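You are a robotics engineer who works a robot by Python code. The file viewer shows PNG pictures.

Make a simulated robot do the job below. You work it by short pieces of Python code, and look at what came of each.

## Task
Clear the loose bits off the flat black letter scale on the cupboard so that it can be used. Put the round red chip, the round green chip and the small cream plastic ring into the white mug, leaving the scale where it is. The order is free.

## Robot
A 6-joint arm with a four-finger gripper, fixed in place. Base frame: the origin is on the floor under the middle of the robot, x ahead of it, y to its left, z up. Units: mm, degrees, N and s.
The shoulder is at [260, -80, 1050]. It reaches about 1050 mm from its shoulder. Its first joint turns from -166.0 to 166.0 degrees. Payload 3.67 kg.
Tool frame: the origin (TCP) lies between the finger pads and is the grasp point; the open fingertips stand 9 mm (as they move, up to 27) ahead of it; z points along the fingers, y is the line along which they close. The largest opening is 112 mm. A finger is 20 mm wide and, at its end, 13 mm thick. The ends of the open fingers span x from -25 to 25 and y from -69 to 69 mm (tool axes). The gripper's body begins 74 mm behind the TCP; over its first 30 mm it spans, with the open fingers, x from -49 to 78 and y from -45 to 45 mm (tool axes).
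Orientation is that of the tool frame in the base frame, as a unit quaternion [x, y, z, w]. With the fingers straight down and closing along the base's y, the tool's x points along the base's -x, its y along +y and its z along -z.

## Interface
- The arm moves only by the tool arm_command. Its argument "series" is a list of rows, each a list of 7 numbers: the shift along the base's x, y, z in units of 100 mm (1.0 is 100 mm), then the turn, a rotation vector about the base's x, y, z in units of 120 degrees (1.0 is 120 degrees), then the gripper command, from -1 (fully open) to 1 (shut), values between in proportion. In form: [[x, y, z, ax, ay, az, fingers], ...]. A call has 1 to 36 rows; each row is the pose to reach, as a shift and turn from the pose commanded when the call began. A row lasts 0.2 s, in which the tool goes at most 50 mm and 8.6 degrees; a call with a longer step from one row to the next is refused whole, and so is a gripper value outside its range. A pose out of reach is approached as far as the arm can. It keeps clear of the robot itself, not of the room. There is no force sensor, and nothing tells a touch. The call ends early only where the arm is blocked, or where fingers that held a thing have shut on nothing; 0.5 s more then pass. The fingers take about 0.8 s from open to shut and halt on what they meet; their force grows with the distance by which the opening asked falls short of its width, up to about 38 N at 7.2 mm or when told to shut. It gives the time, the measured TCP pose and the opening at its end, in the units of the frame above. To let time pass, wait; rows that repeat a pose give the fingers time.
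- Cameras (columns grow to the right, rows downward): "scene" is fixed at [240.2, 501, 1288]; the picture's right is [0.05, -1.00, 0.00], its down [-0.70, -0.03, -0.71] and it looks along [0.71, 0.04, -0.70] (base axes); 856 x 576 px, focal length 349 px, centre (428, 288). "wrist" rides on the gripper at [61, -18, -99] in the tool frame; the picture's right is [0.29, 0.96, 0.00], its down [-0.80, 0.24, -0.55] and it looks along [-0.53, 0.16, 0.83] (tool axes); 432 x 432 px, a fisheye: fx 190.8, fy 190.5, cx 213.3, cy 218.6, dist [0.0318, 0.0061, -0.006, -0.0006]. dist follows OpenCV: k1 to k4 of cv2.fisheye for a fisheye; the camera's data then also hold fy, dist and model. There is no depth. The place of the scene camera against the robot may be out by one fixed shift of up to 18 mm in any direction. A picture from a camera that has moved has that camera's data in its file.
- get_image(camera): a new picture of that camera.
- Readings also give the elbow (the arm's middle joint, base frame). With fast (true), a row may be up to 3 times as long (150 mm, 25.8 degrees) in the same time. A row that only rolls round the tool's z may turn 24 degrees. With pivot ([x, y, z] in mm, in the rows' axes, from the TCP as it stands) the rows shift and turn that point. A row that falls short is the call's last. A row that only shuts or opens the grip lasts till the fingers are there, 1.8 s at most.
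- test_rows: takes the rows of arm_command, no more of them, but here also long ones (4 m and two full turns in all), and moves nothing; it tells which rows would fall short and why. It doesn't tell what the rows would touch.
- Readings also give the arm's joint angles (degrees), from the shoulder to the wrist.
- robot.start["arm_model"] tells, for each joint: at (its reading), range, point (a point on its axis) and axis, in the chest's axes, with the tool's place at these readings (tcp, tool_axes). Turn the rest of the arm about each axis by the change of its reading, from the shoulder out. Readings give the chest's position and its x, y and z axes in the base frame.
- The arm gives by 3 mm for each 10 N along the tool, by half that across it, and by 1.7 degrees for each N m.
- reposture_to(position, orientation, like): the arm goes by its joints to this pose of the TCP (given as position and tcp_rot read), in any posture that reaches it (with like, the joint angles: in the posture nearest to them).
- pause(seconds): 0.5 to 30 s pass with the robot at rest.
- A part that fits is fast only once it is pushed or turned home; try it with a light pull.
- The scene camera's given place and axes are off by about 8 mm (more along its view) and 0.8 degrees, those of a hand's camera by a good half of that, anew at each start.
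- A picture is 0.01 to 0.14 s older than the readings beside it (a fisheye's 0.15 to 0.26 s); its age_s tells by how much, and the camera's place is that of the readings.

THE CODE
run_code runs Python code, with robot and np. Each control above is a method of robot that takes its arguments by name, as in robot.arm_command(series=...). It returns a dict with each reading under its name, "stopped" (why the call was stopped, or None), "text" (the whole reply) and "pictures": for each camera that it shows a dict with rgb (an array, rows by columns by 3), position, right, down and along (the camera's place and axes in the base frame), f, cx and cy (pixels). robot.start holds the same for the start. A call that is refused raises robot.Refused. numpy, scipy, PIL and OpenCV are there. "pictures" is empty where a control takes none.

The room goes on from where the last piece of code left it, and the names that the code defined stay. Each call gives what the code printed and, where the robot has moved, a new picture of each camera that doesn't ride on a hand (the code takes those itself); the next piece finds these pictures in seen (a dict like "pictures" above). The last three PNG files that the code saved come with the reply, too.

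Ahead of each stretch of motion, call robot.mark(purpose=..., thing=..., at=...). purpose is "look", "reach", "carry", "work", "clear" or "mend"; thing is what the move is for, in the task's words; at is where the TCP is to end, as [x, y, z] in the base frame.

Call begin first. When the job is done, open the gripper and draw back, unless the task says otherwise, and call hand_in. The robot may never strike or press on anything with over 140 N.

Request:
begin()

```text
The code runs in /workdir/runs/start0.
clock: 0.0
position: [526.4, 193.7, 1079.0]
tcp_rot: [0.0, 1.0, -0.001, 0.0]
opening: 112.2
joint angles: [-56.4, -1.2, 0.0, 122.0, 0.0, 59.2, 56.4]
elbow: [277.1, -53.6, 1478.2]
chest position: [261.6, 0.8, 1048.6]
chest axes: [[1.0, 0.0, -0.0012], [0.0, 1.0, -0.0002], [0.0012, 0.0002, 1.0]]
at 0 s; pictures: scene
```

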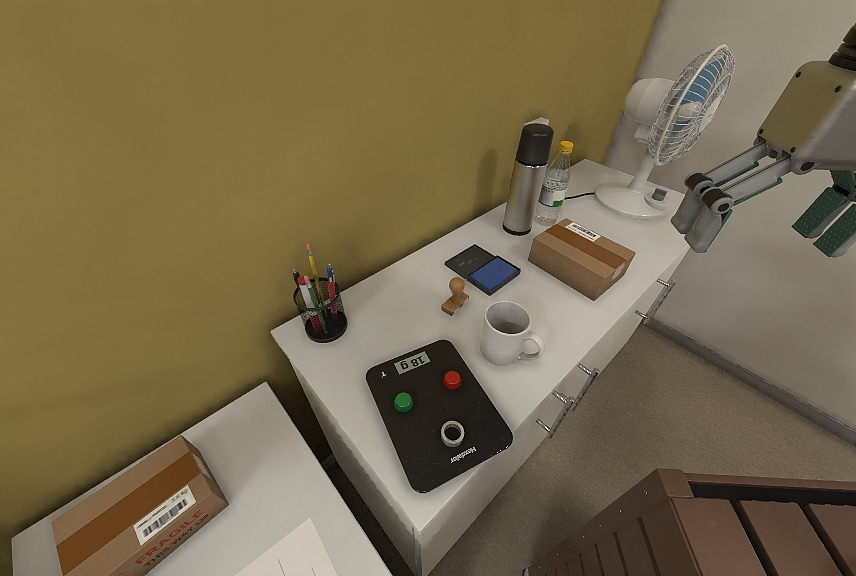

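```python
import numpy as np, cv2
from PIL import Image
print({k:(v if k!='pictures' else None) for k,v in robot.start.items()})
s=robot.get_image(camera='scene'); w=robot.get_image(camera='wrist')
print(s['text']); print(w['text'])
S0=s['pictures']['scene']; W0=w['pictures']['wrist']
for p in (S0,W0): print({k:v for k,v in p.items() if k!='rgb'})
Image.fromarray(S0['rgb']).crop((340,260,580,510)).resize((1200,1250),Image.LANCZOS).save('s.png')
Image.fromarray(W0['rgb']).resize((1080,1080),Image.LANCZOS).save('w.png')
```

```text
{'stopped': None, 'text': 'clock: 0.0\nposition: [526.4, 193.7, 1079.0]\ntcp_rot: [0.0, 1.0, -0.001, 0.0]\nopening: 112.2\njoint angles: [-56.4, -1.2, 0.0, 122.0, 0.0, 59.2, 56.4]\nelbow: [277.1, -53.6, 1478.2]\nchest position: [261.6, 0.8, 1048.6]\nchest axes: [[1.0, 0.0, -0.0012], [0.0, 1.0, -0.0002], [0.0012, 0.0002, 1.0]]', 'clock': 0.0, 'position': [526.4, 193.7, 1079.0], 'tcp_rot': [0.0, 1.0, -0.001, 0.0], 'opening': 112.2, 'joint angles': [-56.4, -1.2, 0.0, 122.0, 0.0, 59.2, 56.4], 'elbow': [277.1, -53.6, 1478.2], 'chest position': [261.6, 0.8, 1048.6], 'chest axes': [[1.0, 0.0, -0.0012], [0.0, 1.0, -0.0002], [0.0012, 0.0002, 1.0]], 'pictures': None, 'arm_model': {'at': [-56.44, -1.21, 0.0, 121.97, -0.01, 59.23, 56.43], 'range': [[-164.0, 164.0], [-84.0, 118.0], [0.0, 0.0], [2.0, 147.0], [-164.0, 164.0], [-115.0, 115.0], [-172.0, 172.0]], 'point': [[-1.1, -80.2, -148.9], [-1.3, -80.2, 1.1], [-2.9, -82.5, 128.2], [15.4, -54.4, 425.8], [83.9, 48.8, 398.8], [263.0, 193.8, 268.4], [263.1, 193.8, 198.4]], 'axis': [[0.0012, 0.0002, -1.0], [-0.8333, 0.5529, -0.0009], [0.0, 0.0, 0.0], [-0.8333, 0.5529, -0.0009], [0.4757, 0.7162, -0.5106], [-0.8333, 0.5528, -0.001], [0.0014, 0.0003, -1.0]], 'slides': [False, False, False, False, False, False, False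], 'tcp': [263.3, 193.9, 31.9], 'tool_axes': [[-1.0, -0.0001, -0.0014], [-0.0001, 1.0, 0.0003], [0.0014, 0.0003, -1.0]]}}
taken
taken
{'position': array([ 240.2,  501. , 1288. ]), 'right': array([ 0.0495, -0.9988,  0.    ]), 'down': array([-0.7005, -0.0347, -0.7129]), 'along': array([ 0.712 ,  0.0353, -0.7013]), 'f': 348.9, 'cx': 428.0, 'cy': 288.0, 'age_s': 0.08}
{'position': array([ 465.2,  175.2, 1178.9]), 'right': array([-2.874e-01,  9.578e-01, -3.000e-04]), 'down': array([0.7978, 0.2396, 0.5534]), 'along': array([ 0.5301,  0.1588, -0.8329]), 'f': 190.8, 'cx': 213.3, 'cy': 218.6, 'fy': 190.5, 'dist': array([ 0.0318,  0.0061, -0.006 , -0.0006]), 'model': 'fisheye', 'age_s': 0.2}
at 0 s; pictures: s.png, w.png
```

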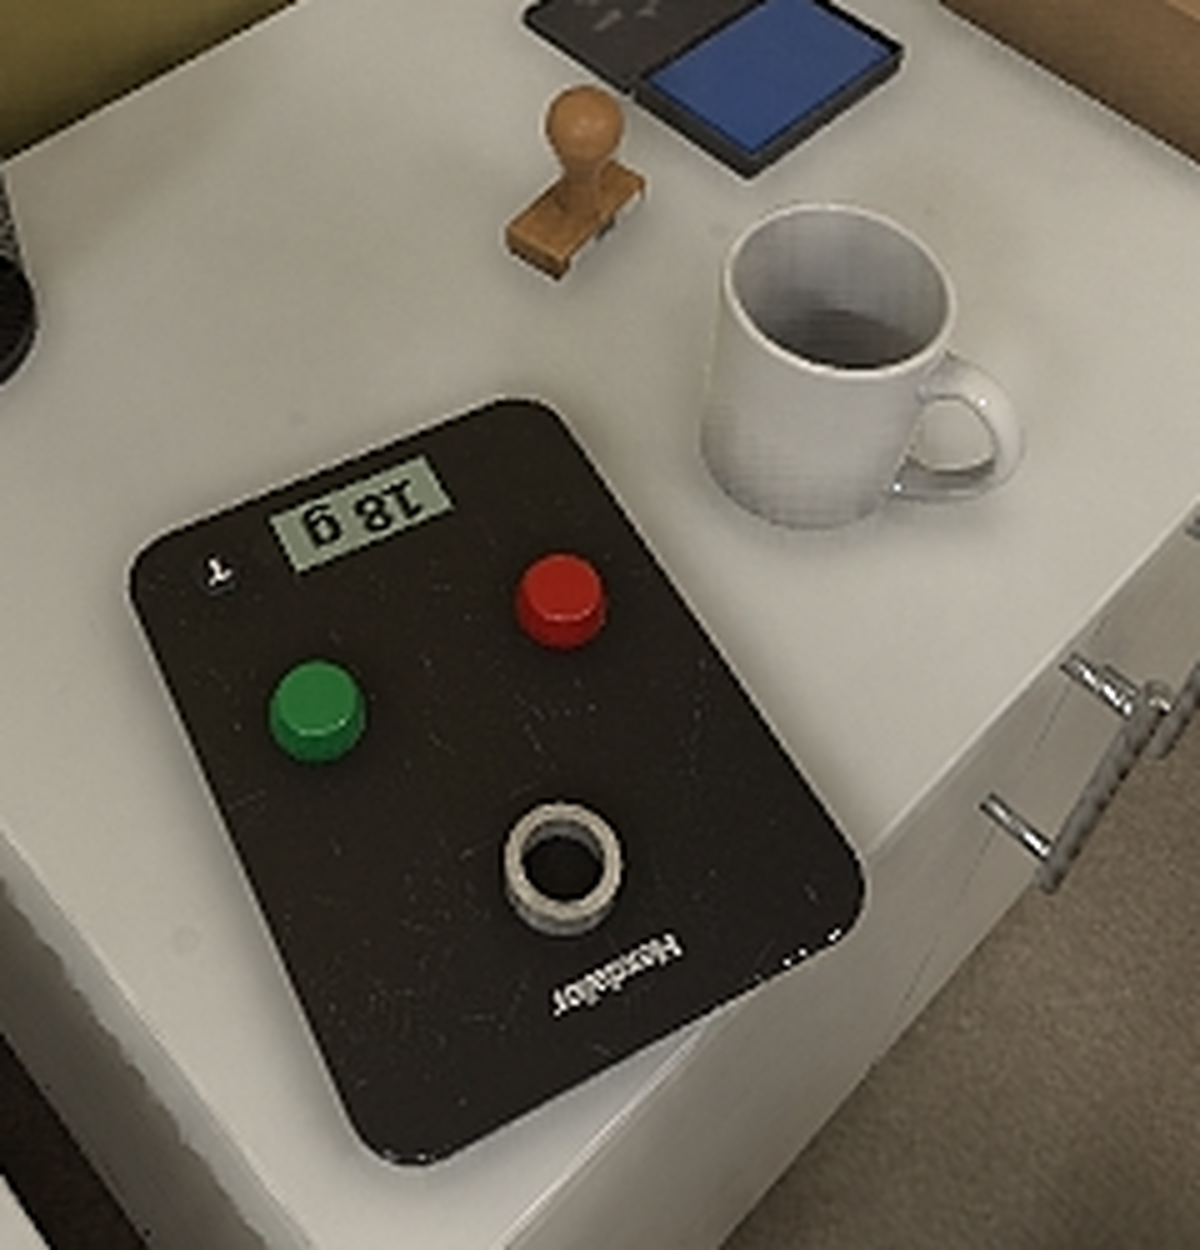

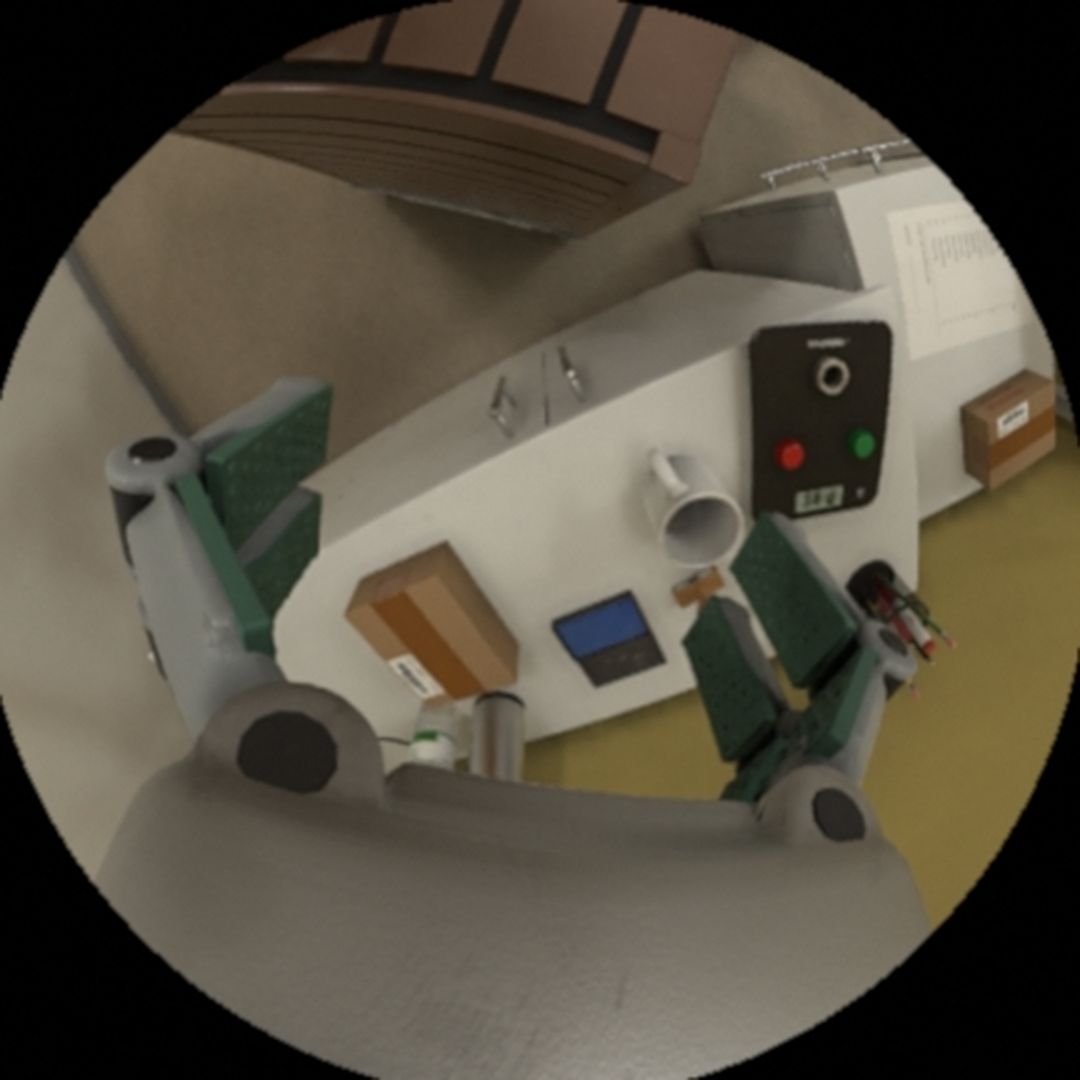

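```python
from scipy.spatial.transform import Rotation as Rot
def ray(p,u,v):
    if p.get('model')=='fisheye':
        K=np.array([[p['f'],0,p['cx']],[0,p['fy'],p['cy']],[0,0,1]])
        xd=(u-p['cx'])/p['f']; yd=(v-p['cy'])/p['fy']; td=np.hypot(xd,yd); t=td; k=p['dist']
        for i in range(30):
            t-= (t*(1+k[0]*t**2+k[1]*t**4+k[2]*t**6+k[3]*t**8)-td)/(1+3*k[0]*t**2+5*k[1]*t**4+7*k[2]*t**6+9*k[3]*t**8)
        c=np.array([np.sin(t)*xd/max(td,1e-9),np.sin(t)*yd/max(td,1e-9),np.cos(t)])
    else:
        c=np.array([(u-p['cx'])/p['f'],(v-p['cy'])/p['f'],1.])
    d=c[0]*np.array(p['right'])+c[1]*np.array(p['down'])+c[2]*np.array(p['along'])
    return np.array(p['position'],float),d/np.linalg.norm(d)
def proj(p,X):
    X=np.atleast_2d(np.array(X,float))-p['position']
    c=np.stack([X@p['right'],X@p['down'],X@p['along']],1)
    if p.get('model')=='fisheye':
        r=np.hypot(c[:,0],c[:,1]); t=np.arctan2(r,c[:,2]); k=p['dist']
        td=t*(1+k[0]*t**2+k[1]*t**4+k[2]*t**6+k[3]*t**8)
        return np.stack([p['cx']+p['f']*td*c[:,0]/r,p['cy']+p['fy']*td*c[:,1]/r],1)
    return np.stack([p['cx']+p['f']*c[:,0]/c[:,2],p['cy']+p['f']*c[:,1]/c[:,2]],1)
def tri(*rs):
    A=np.zeros((3,3));b=np.zeros(3)
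    for o,d in rs:
        M=np.eye(3)-np.outer(d,d);A+=M;b+=M@o
    X=np.linalg.solve(A,b)
    return X,[float(np.linalg.norm(np.cross(X-o,d))) for o,d in rs]
def onz(p,u,v,z):
    o,d=ray(p,u,v); return o+d*(z-o[2])/d[2]
def crop(p,box,sc,name):
    Image.fromarray(p['rgb']).crop(box).resize((int((box[2]-box[0])*sc),int((box[3]-box[1])*sc)),Image.BICUBIC).save(name)
sp=lambda x,y:(340+x/5-.5,260+y/5-.5)
wp=lambda x,y:(x/2.5-.5,y/2.5-.5)
for n,a,b in [('red',(562,587),(792,456)),('green',(317,695),(865,445)),('ring',(563,860),(834,376)),('mug',(838,290),(702,531)),('T',(218,571),(860,492)),('disp',(361,514),(819,498)),('logo',(617,975),(827,343)),('pad',(770,70),(603,625))]:
    X,e=tri(ray(S0,*sp(*a)),ray(W0,*wp(*b))); print(n,X.round(1),np.round(e,1))
crop(W0,(240,110,380,250),8,'w.png')
```

```text
red [550.8 474.1 767.7] [5.5 5.5]
green [506.3 552.1 770.3] [5.5 5.5]
ring [458.3 473.8 769.7] [4.8 4.8]
mug [632.6 383.1 830.2] [5.5 5.5]
T [557.7 592.7 757.9] [4.8 4.8]
disp [585.  545.4 754.4] [5.3 5.3]
logo [431.6 457.8 757.3] [3.9 3.9]
pad [838.1 377.8 743.4] [7.4 7.4]
at 0 s; pictures: w.png
```

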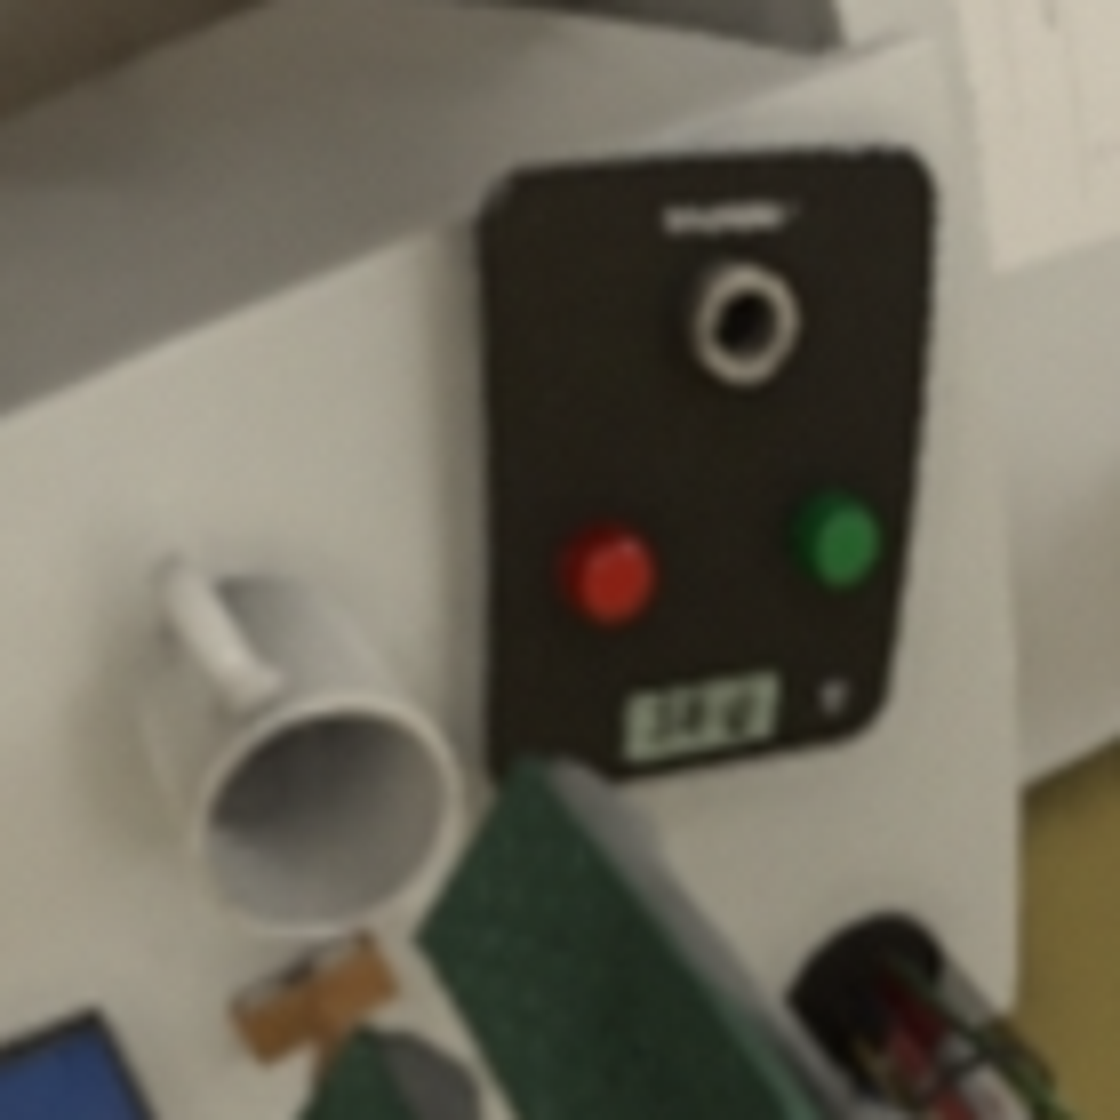

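```python
cmd=np.array([526.0,194.0,1079.5]); grip=-1.0
g_of=lambda mm:1-2*mm/112.
def path_rows(pts,g1=None,vmax=42.,gspan=(0,1),rad=25.,nmin=2):
    # smooth path through pts (corners rounded), eased in time; rows relative to cmd
    P=[cmd]+[np.array(p,float) for p in pts]; Q=[P[0]]
    for i in range(1,len(P)-1):
        a,b,c=P[i-1],P[i],P[i+1]
        r1=min(rad,0.5*np.linalg.norm(a-b)); r2=min(rad,0.5*np.linalg.norm(c-b))
        p0=b+(a-b)/np.linalg.norm(a-b)*r1; p2=b+(c-b)/np.linalg.norm(c-b)*r2
        for t in np.linspace(0,1,15): Q.append((1-t)**2*p0+2*t*(1-t)*b+t*t*p2)
    Q.append(P[-1]); Q=np.array(Q)
    s=np.r_[0,np.cumsum(np.linalg.norm(np.diff(Q,axis=0),axis=1))]; L=s[-1]
    n=nmin
    while True:
        w=np.array([min(1,(i+.7)/2.2,(n-i-.4)/2.6) for i in range(n)]); w=w/w.sum()*L
        if w.max()<=vmax: break
        n+=1
    ss=np.cumsum(w); g1=grip if g1 is None else g1; rows=[]
    for i,x in enumerate(ss):
        p=np.array([np.interp(x,s,Q[:,k]) for k in range(3)])
        f=np.clip(((i+1)/n-gspan[0])/(gspan[1]-gspan[0]),0,1)
        rows.append([*map(float,(p-cmd)/100),0.,0.,0.,float(grip+(g1-grip)*f)])
    return rows
def run(rows):
    global cmd,grip
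    r=robot.arm_command(series=rows)
    cmd=cmd+100*np.array(rows[-1][:3]); grip=rows[-1][6]
    print('stopped',r['stopped'],'t',r['clock'],'pos',r['position'],'cmd',cmd.round(1),'rot',r['tcp_rot'],'open',r['opening'])
    return r
def snap():
    return robot.get_image(camera='scene')['pictures']['scene'],robot.get_image(camera='wrist')['pictures']['wrist']
rows=path_rows([[549,474,915],[549,474,850]],g1=g_of(56),gspan=(0,.7),rad=60)
print(len(rows)); print(robot.test_rows(series=rows)['text'])
robot.mark(purpose='reach',thing='round red chip',at=[551,474,785])
r1=run(rows)
S1,W1=snap()
crop(W1,(0,0,432,432),2.5,'w.png'); crop(S1,(340,200,640,510),4,'s.png')
```

```text
12
every row is in reach
stopped None t 3.5 pos [548.6, 473.8, 852.1] cmd [549. 474. 850.] rot [0.001, 1.0, -0.002, -0.001] open 55.6
at 4 s; pictures: scene, w.png, s.png
```

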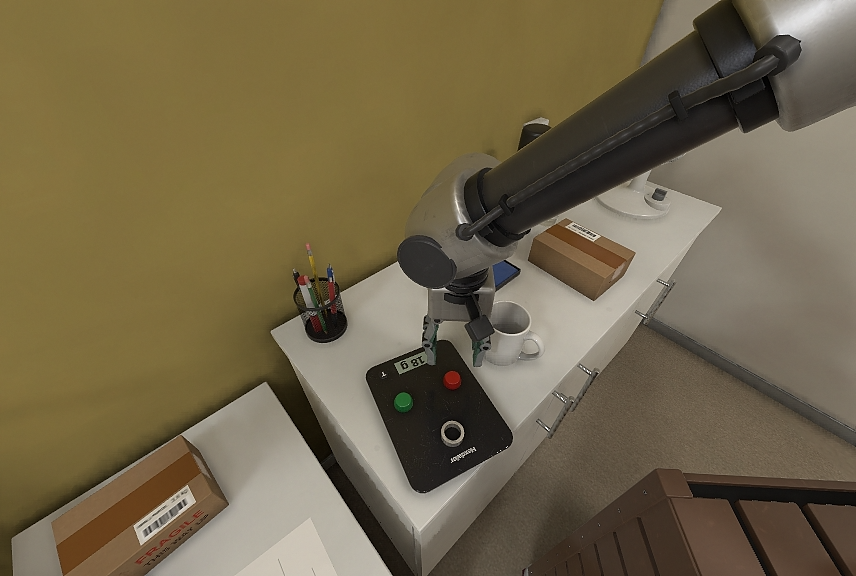

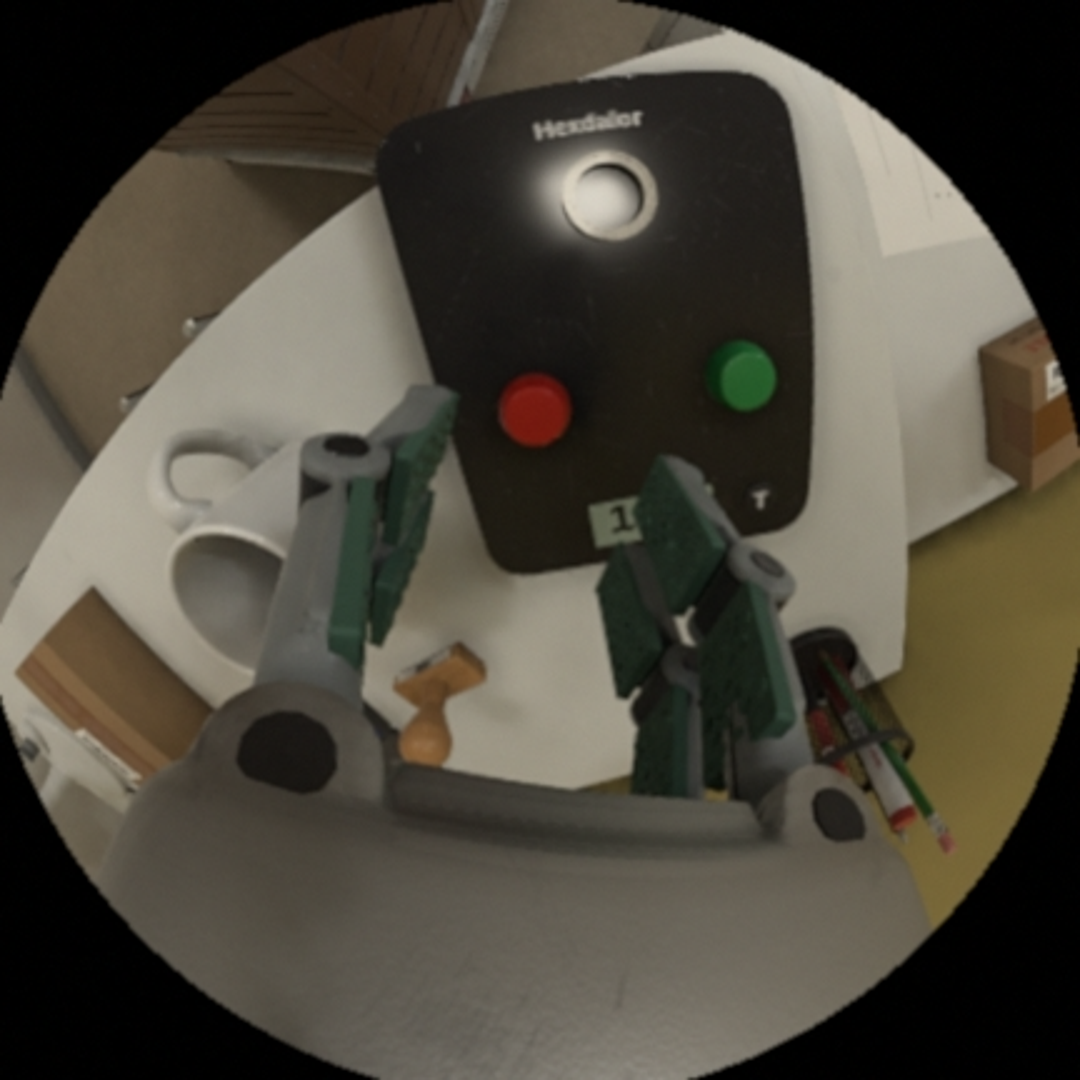

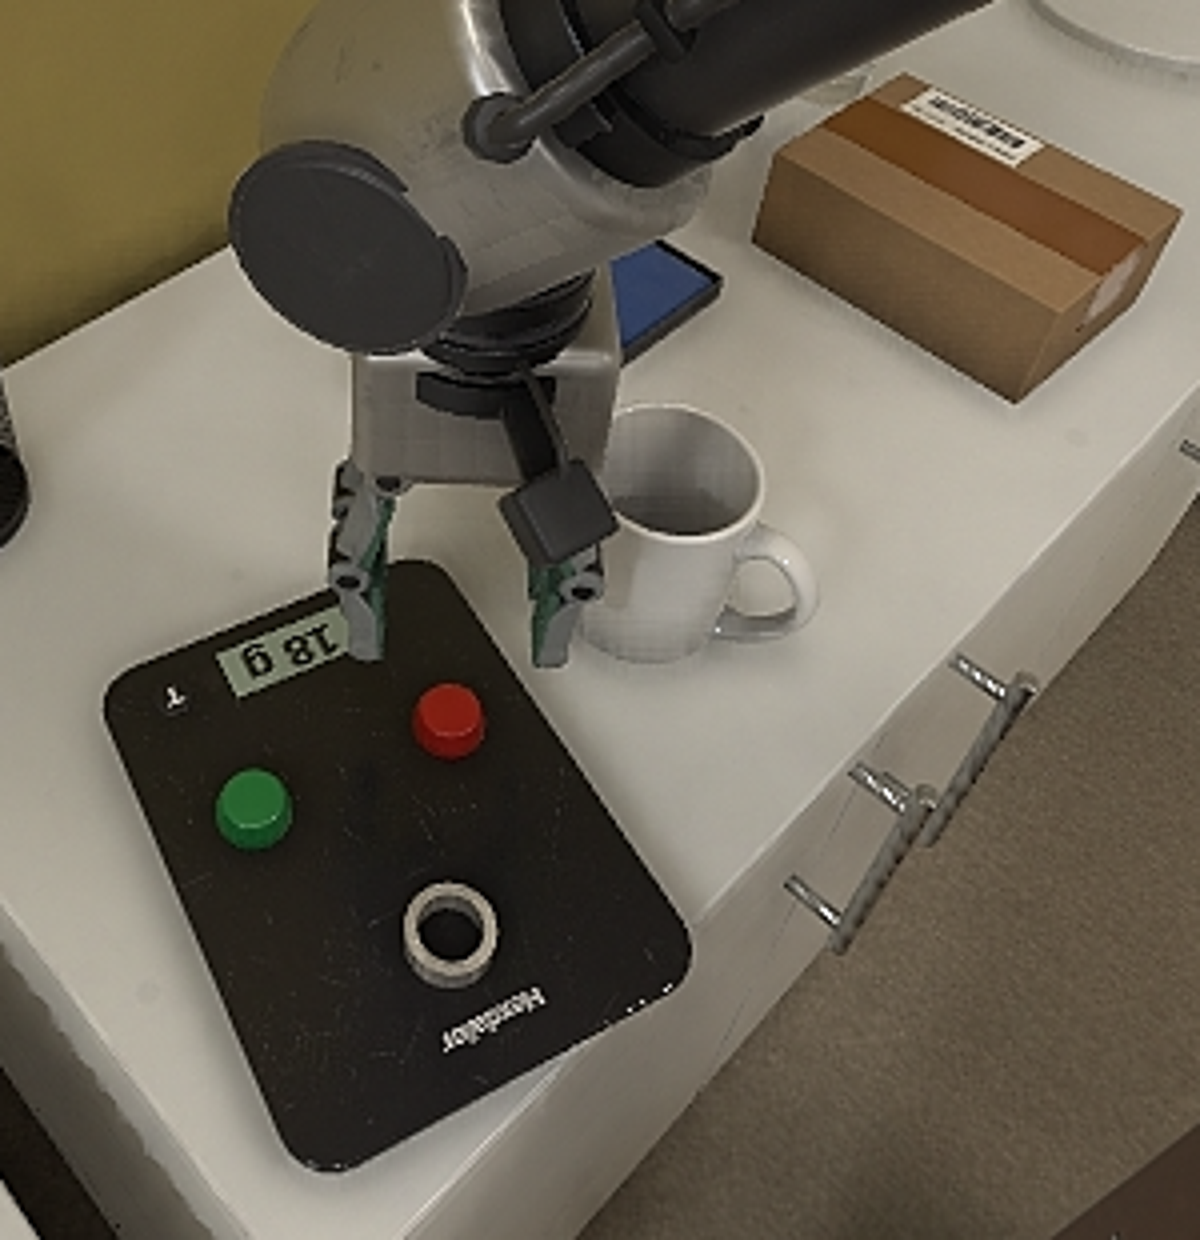

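```python
def avg(cam,n=6):
    ps=[robot.get_image(camera=cam)['pictures'][cam] for i in range(n)]
    p=dict(ps[-1]); p['rgb']=np.mean([q['rgb'].astype(float) for q in ps],0).round().astype(np.uint8); return p
print({k:v for k,v in W1.items() if k!='rgb'})
def cropg(p,box,sc,name,gam=.7):
    im=(255*(p['rgb']/255.)**gam).astype(np.uint8)
    Image.fromarray(im).crop(box).resize((int((box[2]-box[0])*sc),int((box[3]-box[1])*sc)),Image.BICUBIC).save(name)
cropg(W1,(140,20,340,240),6,'a.png')
cropg(W1,(50,140,330,320),5,'b.png')
cropg(S1,(405,300,515,400),12,'c.png')
```

```text
{'position': array([487.6, 455.4, 950.5]), 'right': array([-0.2843,  0.9587, -0.0021]), 'down': array([0.7994, 0.2382, 0.5516]), 'along': array([ 0.5293,  0.1552, -0.8341]), 'f': 190.8, 'cx': 213.3, 'cy': 218.6, 'fy': 190.5, 'dist': array([ 0.0318,  0.0061, -0.006 , -0.0006]), 'model': 'fisheye', 'age_s': 0.19}
at 4 s; pictures: a.png, b.png, c.png
```

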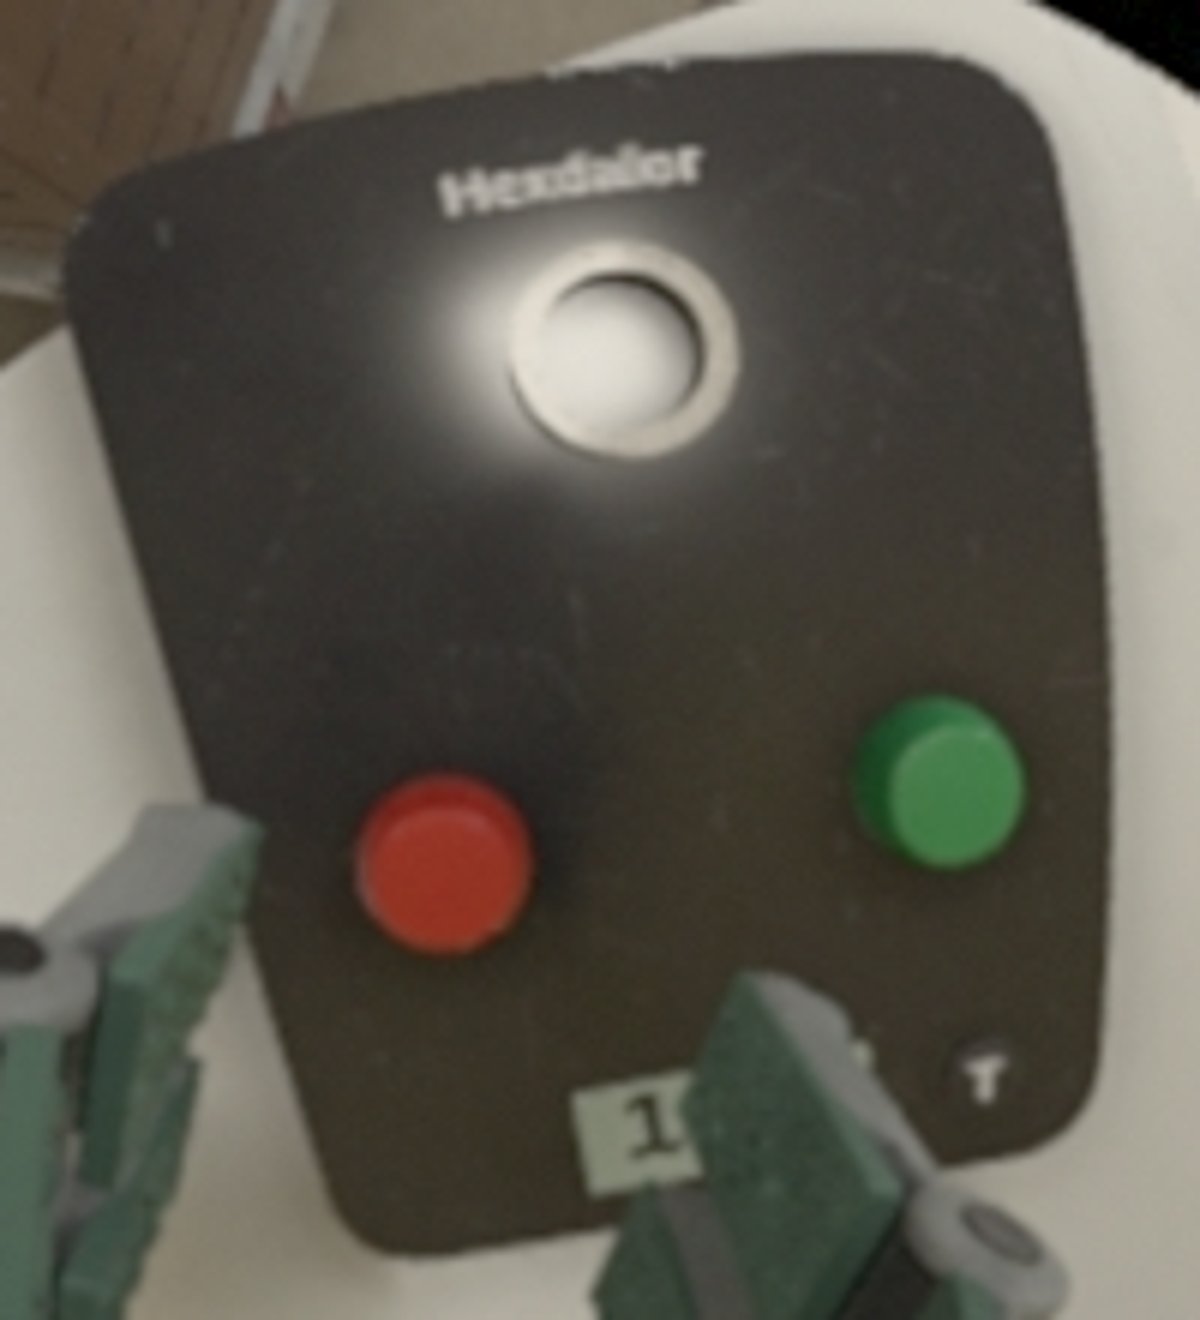

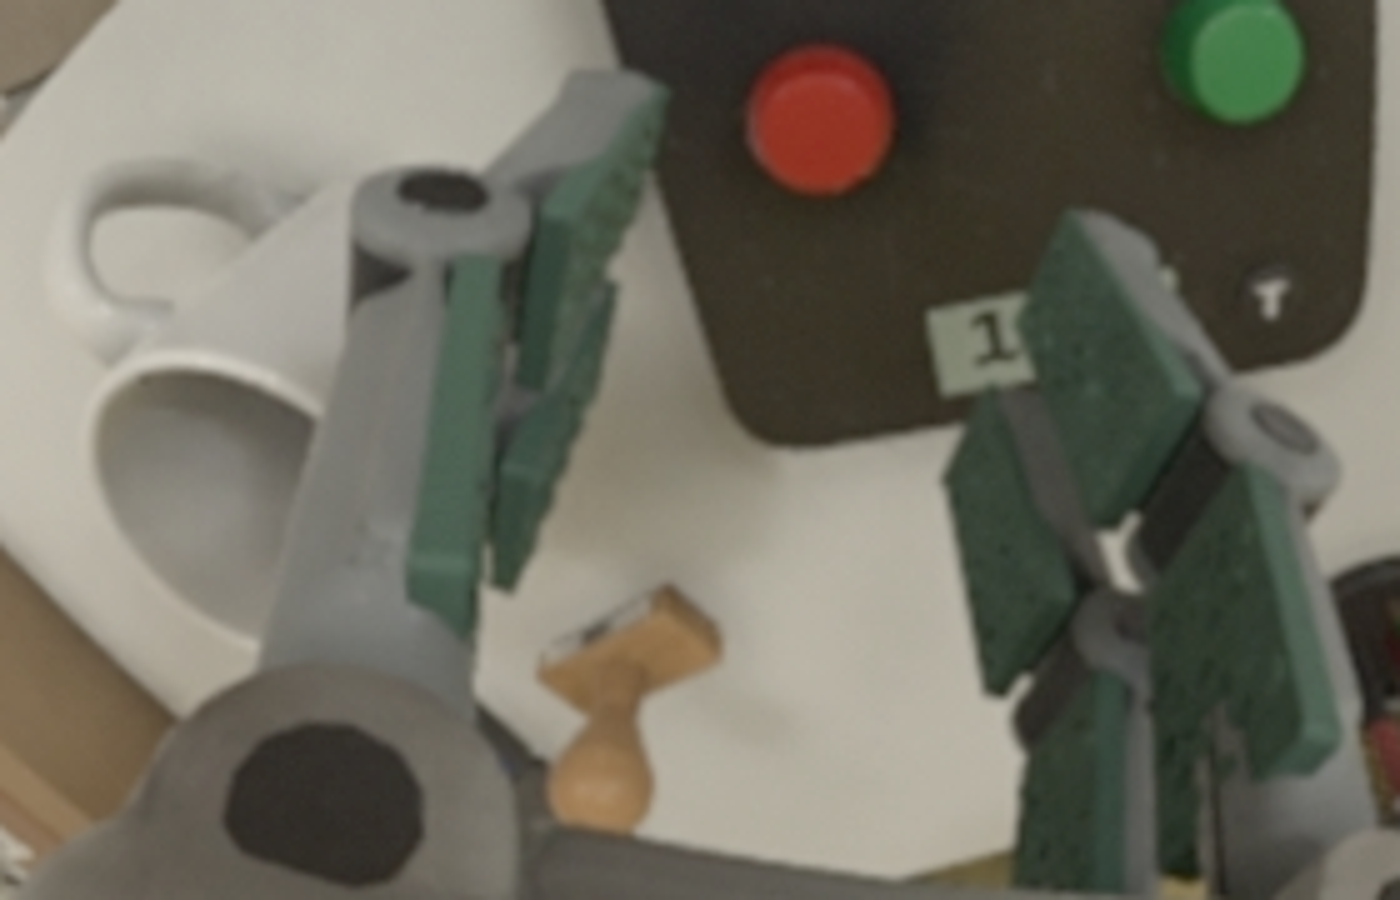

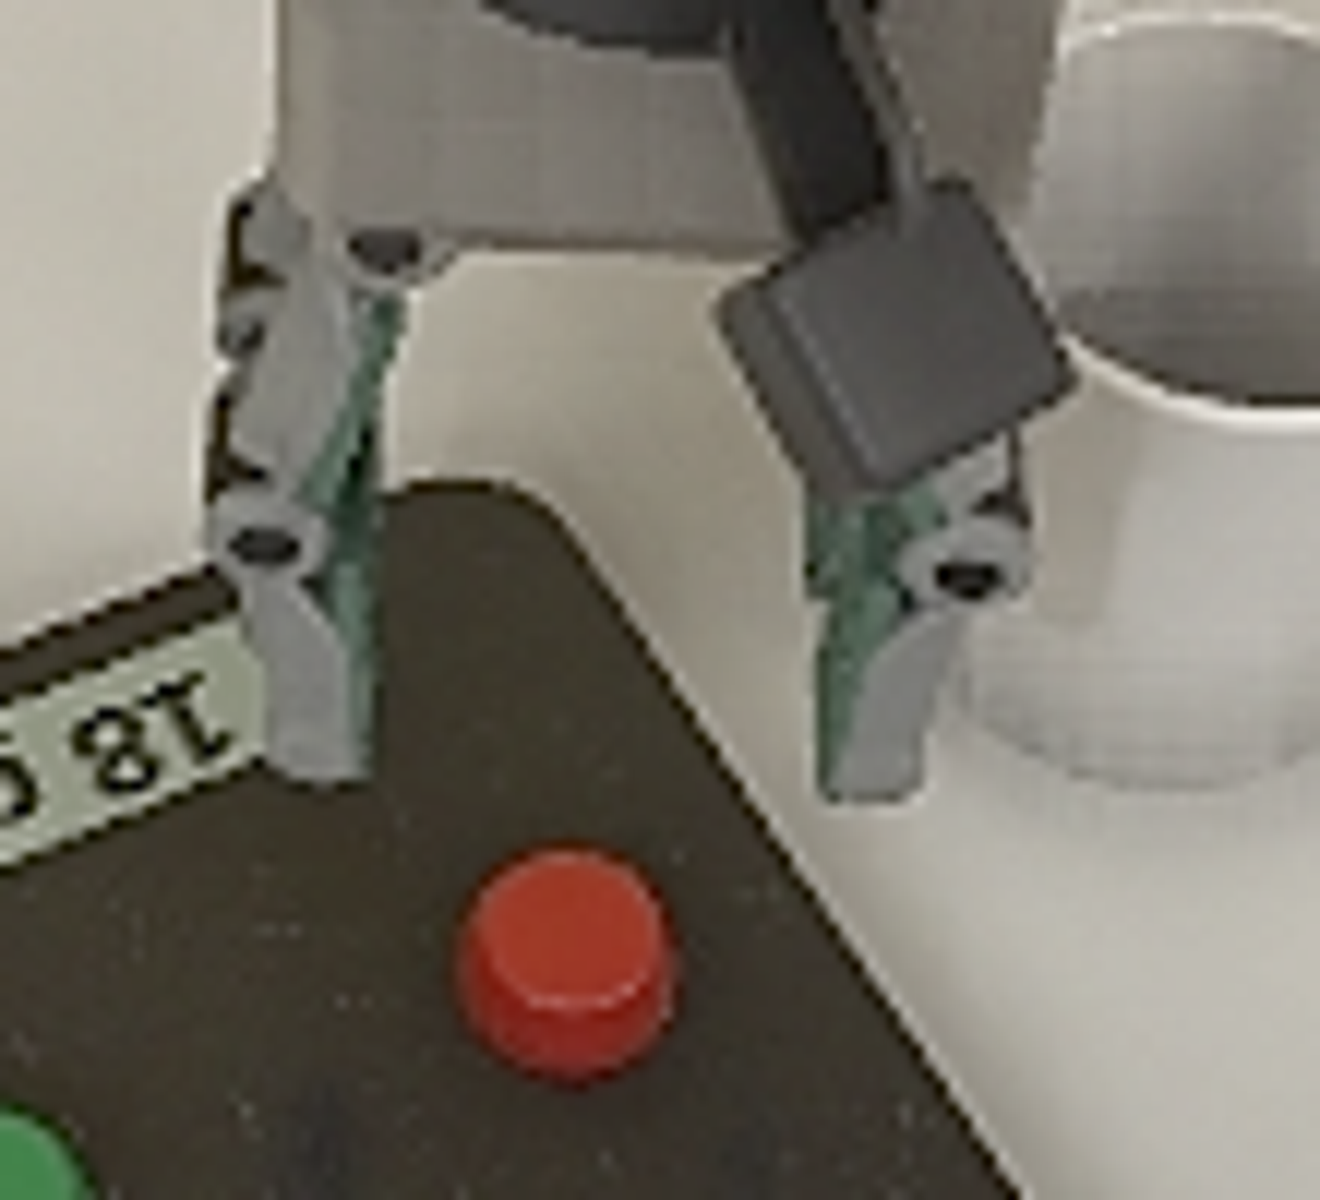

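```python
cropg(W0,(120,190,320,300),7,'a.png')
cropg(S0,(430,205,650,325),6,'b.png')
cropg(S0,(656,130,856,270),7,'c.png')
```

```text
at 4 s; pictures: a.png, b.png, c.png
```

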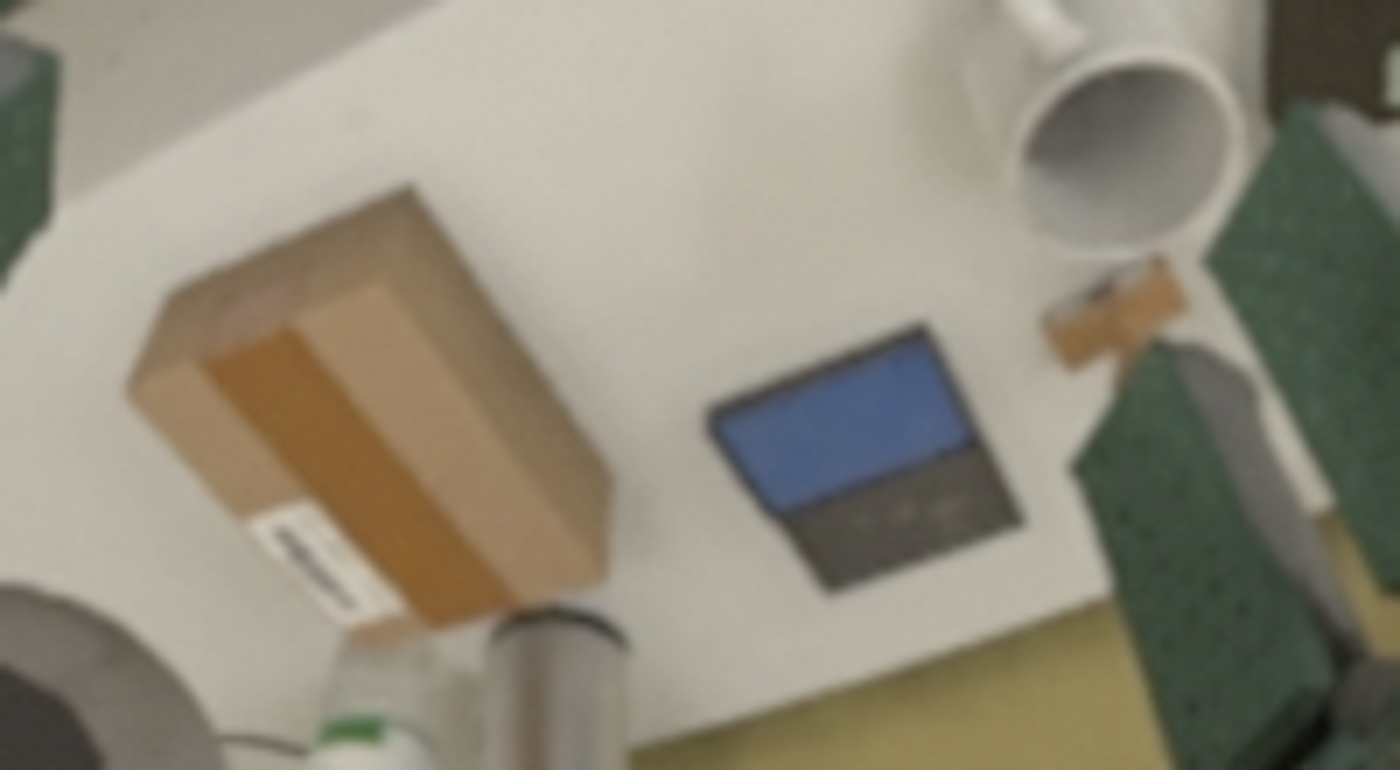

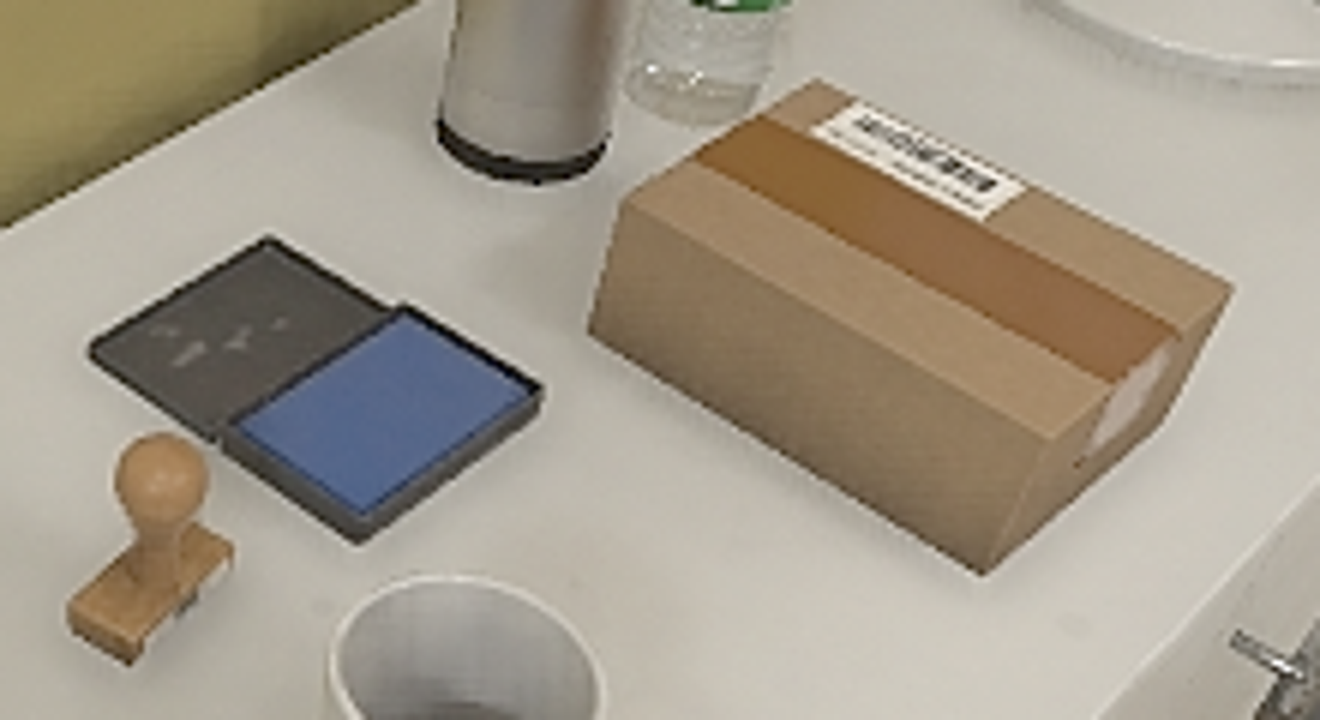

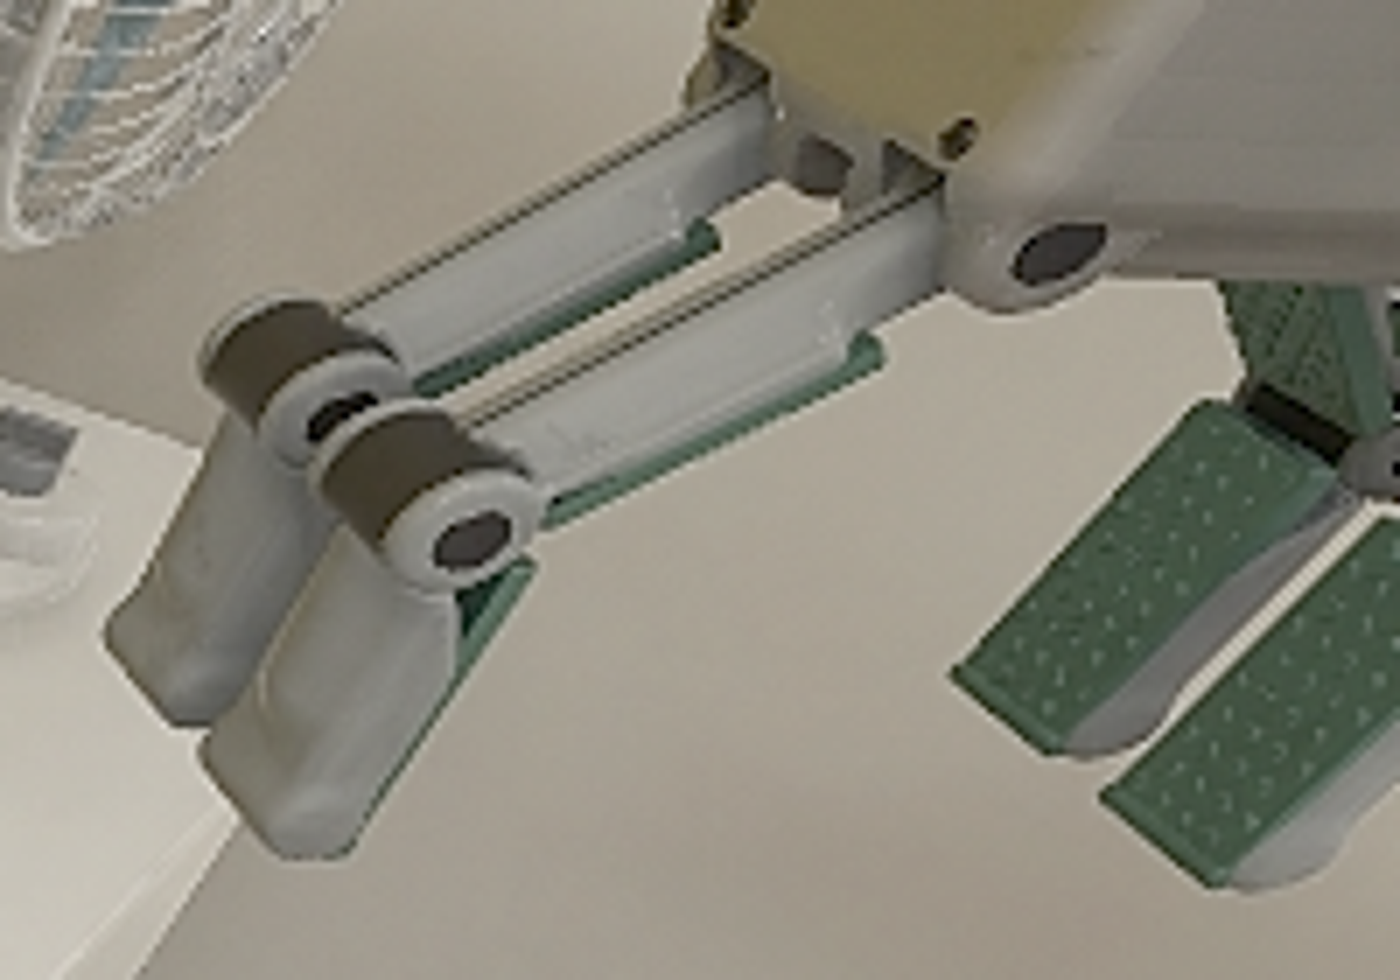

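```python
from scipy.optimize import least_squares
def C(x0,y0,sc): return lambda x,y:(x0+x/sc-.5,y0+y/sc-.5)
sA=C(340,260,5); sB=C(430,205,6); sC=C(656,130,7); sD=C(405,300,12)
w0F=C(0,0,2.5); w0A=C(240,110,8); w0B=C(120,190,7)
w1F=C(0,0,2.5); w1A=C(140,20,6); w1B=C(50,140,5)
views={'S':S0,'W0':W0,'W1':W1}
obs={
'red':{'S':sD(568,926),'W0':w0A(617,577),'W1':w1A(445,878)},
'green':{'S':sA(317,694),'W0':w0A(848,545),'W1':w1A(955,797)},
'ring':{'S':sA(563,861),'W0':w0A(748,324),'W1':w1A(625,349)},
'T':{'S':sA(218,572),'W0':w0A(833,697),'W1':w1A(985,1078)},
'd1':{'S':sA(453,508),'W0':w0A(625,692),'W1':w1A(572,1093)},
'd2':{'S':sA(425,456),'W0':w0A(630,762),'W1':w1A(590,1197)},
'd3':{'S':sA(298,573),'W0':w0A(779,674)},
'd4':{'S':sA(271,517),'W0':w0A(773,741)},
'logoH':{'S':sA(680,945),'W0':w0A(665,220),'W1':w1A(441,197)},
'logoR':{'S':sA(553,1003),'W1':w1A(703,163)},
'knob':{'S':sB(162,478),'W1':w1B(600,787)},
'boxA':{'S':sB(983,577),'W0':w0B(411,184),'W1':w1F(93,587)},
'boxB':{'S':sB(588,332),'W0':w0B(612,480)},
'boxC':{'S':sB(1235,287),'W0':w0B(125,390)},
'boxD':{'S':sB(1050,440),'W0':w0B(385,285)},
'lab':{'S':sB(983,221),'W0':w0B(307,498)},
'lid1':{'S':sB(86,352),'W0':w0B(1026,523)},
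'lid2':{'S':sB(269,234),'W0':w0B(832,596)},
'pad1':{'S':sB(358,545),'W0':w0B(922,320)},
'stamp':{'S':sB(130,665),'W0':w0B(1160,255),'W1':w1B(668,584)},
'corner':{'S':(270.5,331),'W1':w1F(902,667)},
}
# tool pose from wrist camera data
Rc0=np.array([W0['right'],W0['down'],W0['along']]).T
Rt0=Rot.from_quat([0,1,0,0]).as_matrix(); Rtc=Rt0.T@Rc0; ptc=np.array([61,-18,-99.])
def toolpose(W):
    Rc=np.array([W['right'],W['down'],W['along']]).T; Rt=Rc@np.linalg.inv(Rtc); return Rt,W['position']-Rt@ptc
print(toolpose(W0),toolpose(W1))
# finger obs: (view, posekey, xsign/kind, y, tipkey, px)
fo=[('S','W0',-2,-56,0,sC(948,675)),('S','W0',-1,-56,0,sC(1050,757)),('S','W0',1,-56,0,sC(1098,797)),('S','W0',2,-56,0,sC(1213,888)),('S','W0',2,56,0,sC(350,857)),
('S','W1',2,27.8,1,sD(373,778)),('S','W1',2,-27.8,1,sD(820,800)),
('W0','W0',2,56,0,w0B(1298,102)),('W0','W0',1,56,0,w0B(1203,262)),('W0','W0',-1,56,0,w0B(1152,338)),('W0','W0',-2,56,0,w0B(1070,467)),('W0','W0',-1,-56,0,w0B(60,52)),('W0','W0',2,-56,0,w0F(333,384)),
('W1','W1',2,27.8,1,w1B(1070,210)),('W1','W1',1,27.8,1,w1B(1015,322)),('W1','W1',-1,27.8,1,w1B(988,385)),('W1','W1',-2,27.8,1,w1B(943,480)),('W1','W1',2,-27.8,1,w1B(668,90)),('W1','W1',-1,-27.8,1,w1B(617,285))]
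def adj(p,d):
    R=np.array([p['right'],p['down'],p['along']]).T
    R2=R@Rot.from_rotvec(np.radians(d[3:6])).as_matrix(); q=dict(p)
    q['position']=p['position']+R@d[:3]; q['right'],q['down'],q['along']=R2.T; return q
flat=['d1','d2','d3','d4','logoH','logoR']; tab=['boxA','boxB','pad1','corner']
def BA(verbose=True):
    names=list(obs)
    X0=[tri(*[ray(views[v],*uv) for v,uv in obs[n].items()])[0] for n in names]
    x0=np.r_[np.zeros(12),24.5,5.5,9,25,26,np.ravel(X0)]
    def res(x):
        V={k:adj(p,x[:6] if k=='S' else x[6:12]) for k,p in views.items()}
        P=dict(zip(names,x[17:].reshape(-1,3))); r=[]
        for n in names:
            for v,uv in obs[n].items(): r+=list((proj(V[v],P[n])[0]-uv)/.5)
        for v,pk,kx,y,tk,uv in fo:
            Rt,pt=toolpose(views[pk]); xx=np.sign(kx)*(x[12] if abs(kx)==2 else x[13])
            r+=list((proj(V[v],pt+Rt@[xx,y,x[14+tk]])[0]-uv)/.8)
        r+=list(x[:3]/10)+list(x[3:6]/.8)+list(x[6:9]/4)+list(x[9:12]/.5)
        r+=[(x[12]-24.7)/.7,(x[13]-5.2)/.7,(x[14]-9)/.5,(x[15]-25)/4,(x[16]-26)/2]
        z=np.array([P[n][2] for n in flat]); r+=list((z-z.mean())/.4)
        z=np.array([P[n][2] for n in tab]); r+=list((z-z.mean())/1.)
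        return np.array(r)
    s=least_squares(res,x0,loss='soft_l1'); x=s.x; sd=np.sqrt(np.diag(np.linalg.inv(s.jac.T@s.jac)))
    P=dict(zip(names,x[17:].reshape(-1,3)))
    if verbose:
        print('rms',np.sqrt(np.mean(s.fun**2)),'max',np.abs(s.fun).max()); print(x[:17].round(2)); print(sd[:17].round(2))
        for i,n in enumerate(names): print(n,P[n].round(1),sd[17+3*i:20+3*i].round(1))
    return x,P
xb,P=BA()
```

```text
(array([[-1.00000000e+00, -3.80435286e-17, -5.87883711e-17],
       [ 4.72167810e-17,  1.00000000e+00, -1.36619332e-17],
       [-3.07895529e-17,  1.25820880e-17, -1.00000000e+00]]), array([ 526.2,  193.2, 1079.9])) (array([[-0.99996116,  0.00322542, -0.00155073],
       [ 0.0032838 ,  0.99995501, -0.00222369],
       [ 0.00155456, -0.00234577, -1.00000411]]), array([548.50216551, 472.97873285, 851.36254153]))
rms 0.5018521737026511 max 1.7784029827862469
[-0.96 16.19  1.2   0.12  0.42 -0.21 -0.26 -2.53  3.86  0.04  0.03 -0.53
 24.56  5.16  8.94 24.42 26.  ]
[2.02 2.28 0.92 0.23 0.2  0.14 0.31 0.55 0.65 0.2  0.1  0.17 0.25 0.27
 0.5  0.82 2.  ]
red [544.6 471.6 759.5] [1.  0.6 2.6]
green [501.3 549.7 760.5] [0.7 1.  2.2]
ring [453.3 471.8 758.2] [0.6 0.5 1.7]
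T [551.6 589.9 749.3] [1.  1.2 2.1]
d1 [582.8 509.5 747.3] [1.  0.7 1.5]
d2 [604.7 521.6 747.4] [1.1 0.7 1.5]
d3 [553.4 562.5 747.4] [1.2 1.  1.5]
d4 [575.8 574.8 747.4] [1.3 1.2 1.5]
logoH [435.6 437.3 747.2] [0.8 0.6 1.5]
logoR [416.1 474.4 747.5] [0.7 0.6 1.5]
knob [740.9 463.2 788.7] [5.2 0.9 3.9]
boxA [767.8 163.3 729.4] [2.  1.4 1.8]
boxB [900.  284.8 729.4] [3.2 1.5 2. ]
boxC [851.   72.  799.9] [4.5 2.5 4. ]
boxD [766.6 164.2 797.7] [2.9 1.5 2.9]
lab [887.6 152.  798.8] [4.3 1.9 3.6]
lid1 [872.  489.3 732.1] [3.5 1.7 3.5]
lid2 [943.9 413.3 738.9] [4.2 1.7 3.7]
pad1 [771.6 387.7 729.2] [2.1 1.3 2. ]
stamp [706.9 470.9 731.4] [2.5 1.  2.7]
corner [648.3 828.8 729.7] [1.7 2.2 1.9]
at 4 s; pictures: none, as the robot has not moved
```

```python
cs=lambda p:adj(p,xb[:6]); cw=lambda p:adj(p,xb[6:12])
rim=[('S',sA(*q)) for q in [(727,275),(745,232),(820,206),(890,222),(935,258),(952,305),(932,352),(860,375),(790,358),(745,320)]]
rim+=[('W0',w0A(*q)) for q in [(198,835),(230,755),(290,710),(350,700),(420,730),(457,800),(425,880),(310,930),(225,900)]]
rim+=[('W1',w1B(*q)) for q in [(315,408),(250,370),(180,358),(115,378),(90,435),(105,510),(160,595),(245,652)]]
def fitrim():
    def res(c):
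        return [np.linalg.norm(onz(cs(views[v]) if v=='S' else cw(views[v]),*uv,c[2])[:2]-c[:2])-c[3] for v,uv in rim]
    s=least_squares(res,[628,380,822,38]); print('rim',s.x.round(1),np.round(s.fun,1)); return s.x
mug=fitrim()
def circ(c,r): a=np.linspace(0,2*np.pi,40); return np.array(c)+np.stack([r*np.cos(a),r*np.sin(a),0*a],1)
def over(p,box,sc,name,curves):
    im=(255*(p['rgb']/255.)**.7).astype(np.uint8)
    im=np.array(Image.fromarray(im).crop(box).resize((int((box[2]-box[0])*sc),int((box[3]-box[1])*sc)),Image.BICUBIC))
    for c in curves:
        for u,v in proj(p,c): cv2.circle(im,(int((u+.5-box[0])*sc),int((v+.5-box[1])*sc)),2,(0,255,255),-1)
    Image.fromarray(im).save(name)
cur=[circ(mug[:3],mug[3]),circ([*mug[:2],729.4],mug[3])]
for n,r in (('red',15),('green',15),('ring',17.5)): cur+=[circ(P[n],r),circ([*P[n][:2],747.4],r)]
over(cw(W1),(50,20,340,290),4.5,'a.png',cur); over(cs(S0),(360,290,560,470),6,'b.png',cur)
```

```text
rim [626.9 380.6 824.6  38.2] [ 0.2  0.5 -0.2 -0.3 -0.6 -0.7  0.  -0.3 -0.4 -0.8  0.1  1.   1.6  0.7
 -1.5 -0.1  0.3 -1.7 -1.   0.3  0.9  0.4  0.2 -1.2 -1.8  1.4  3.1]
at 4 s; pictures: a.png, b.png
```

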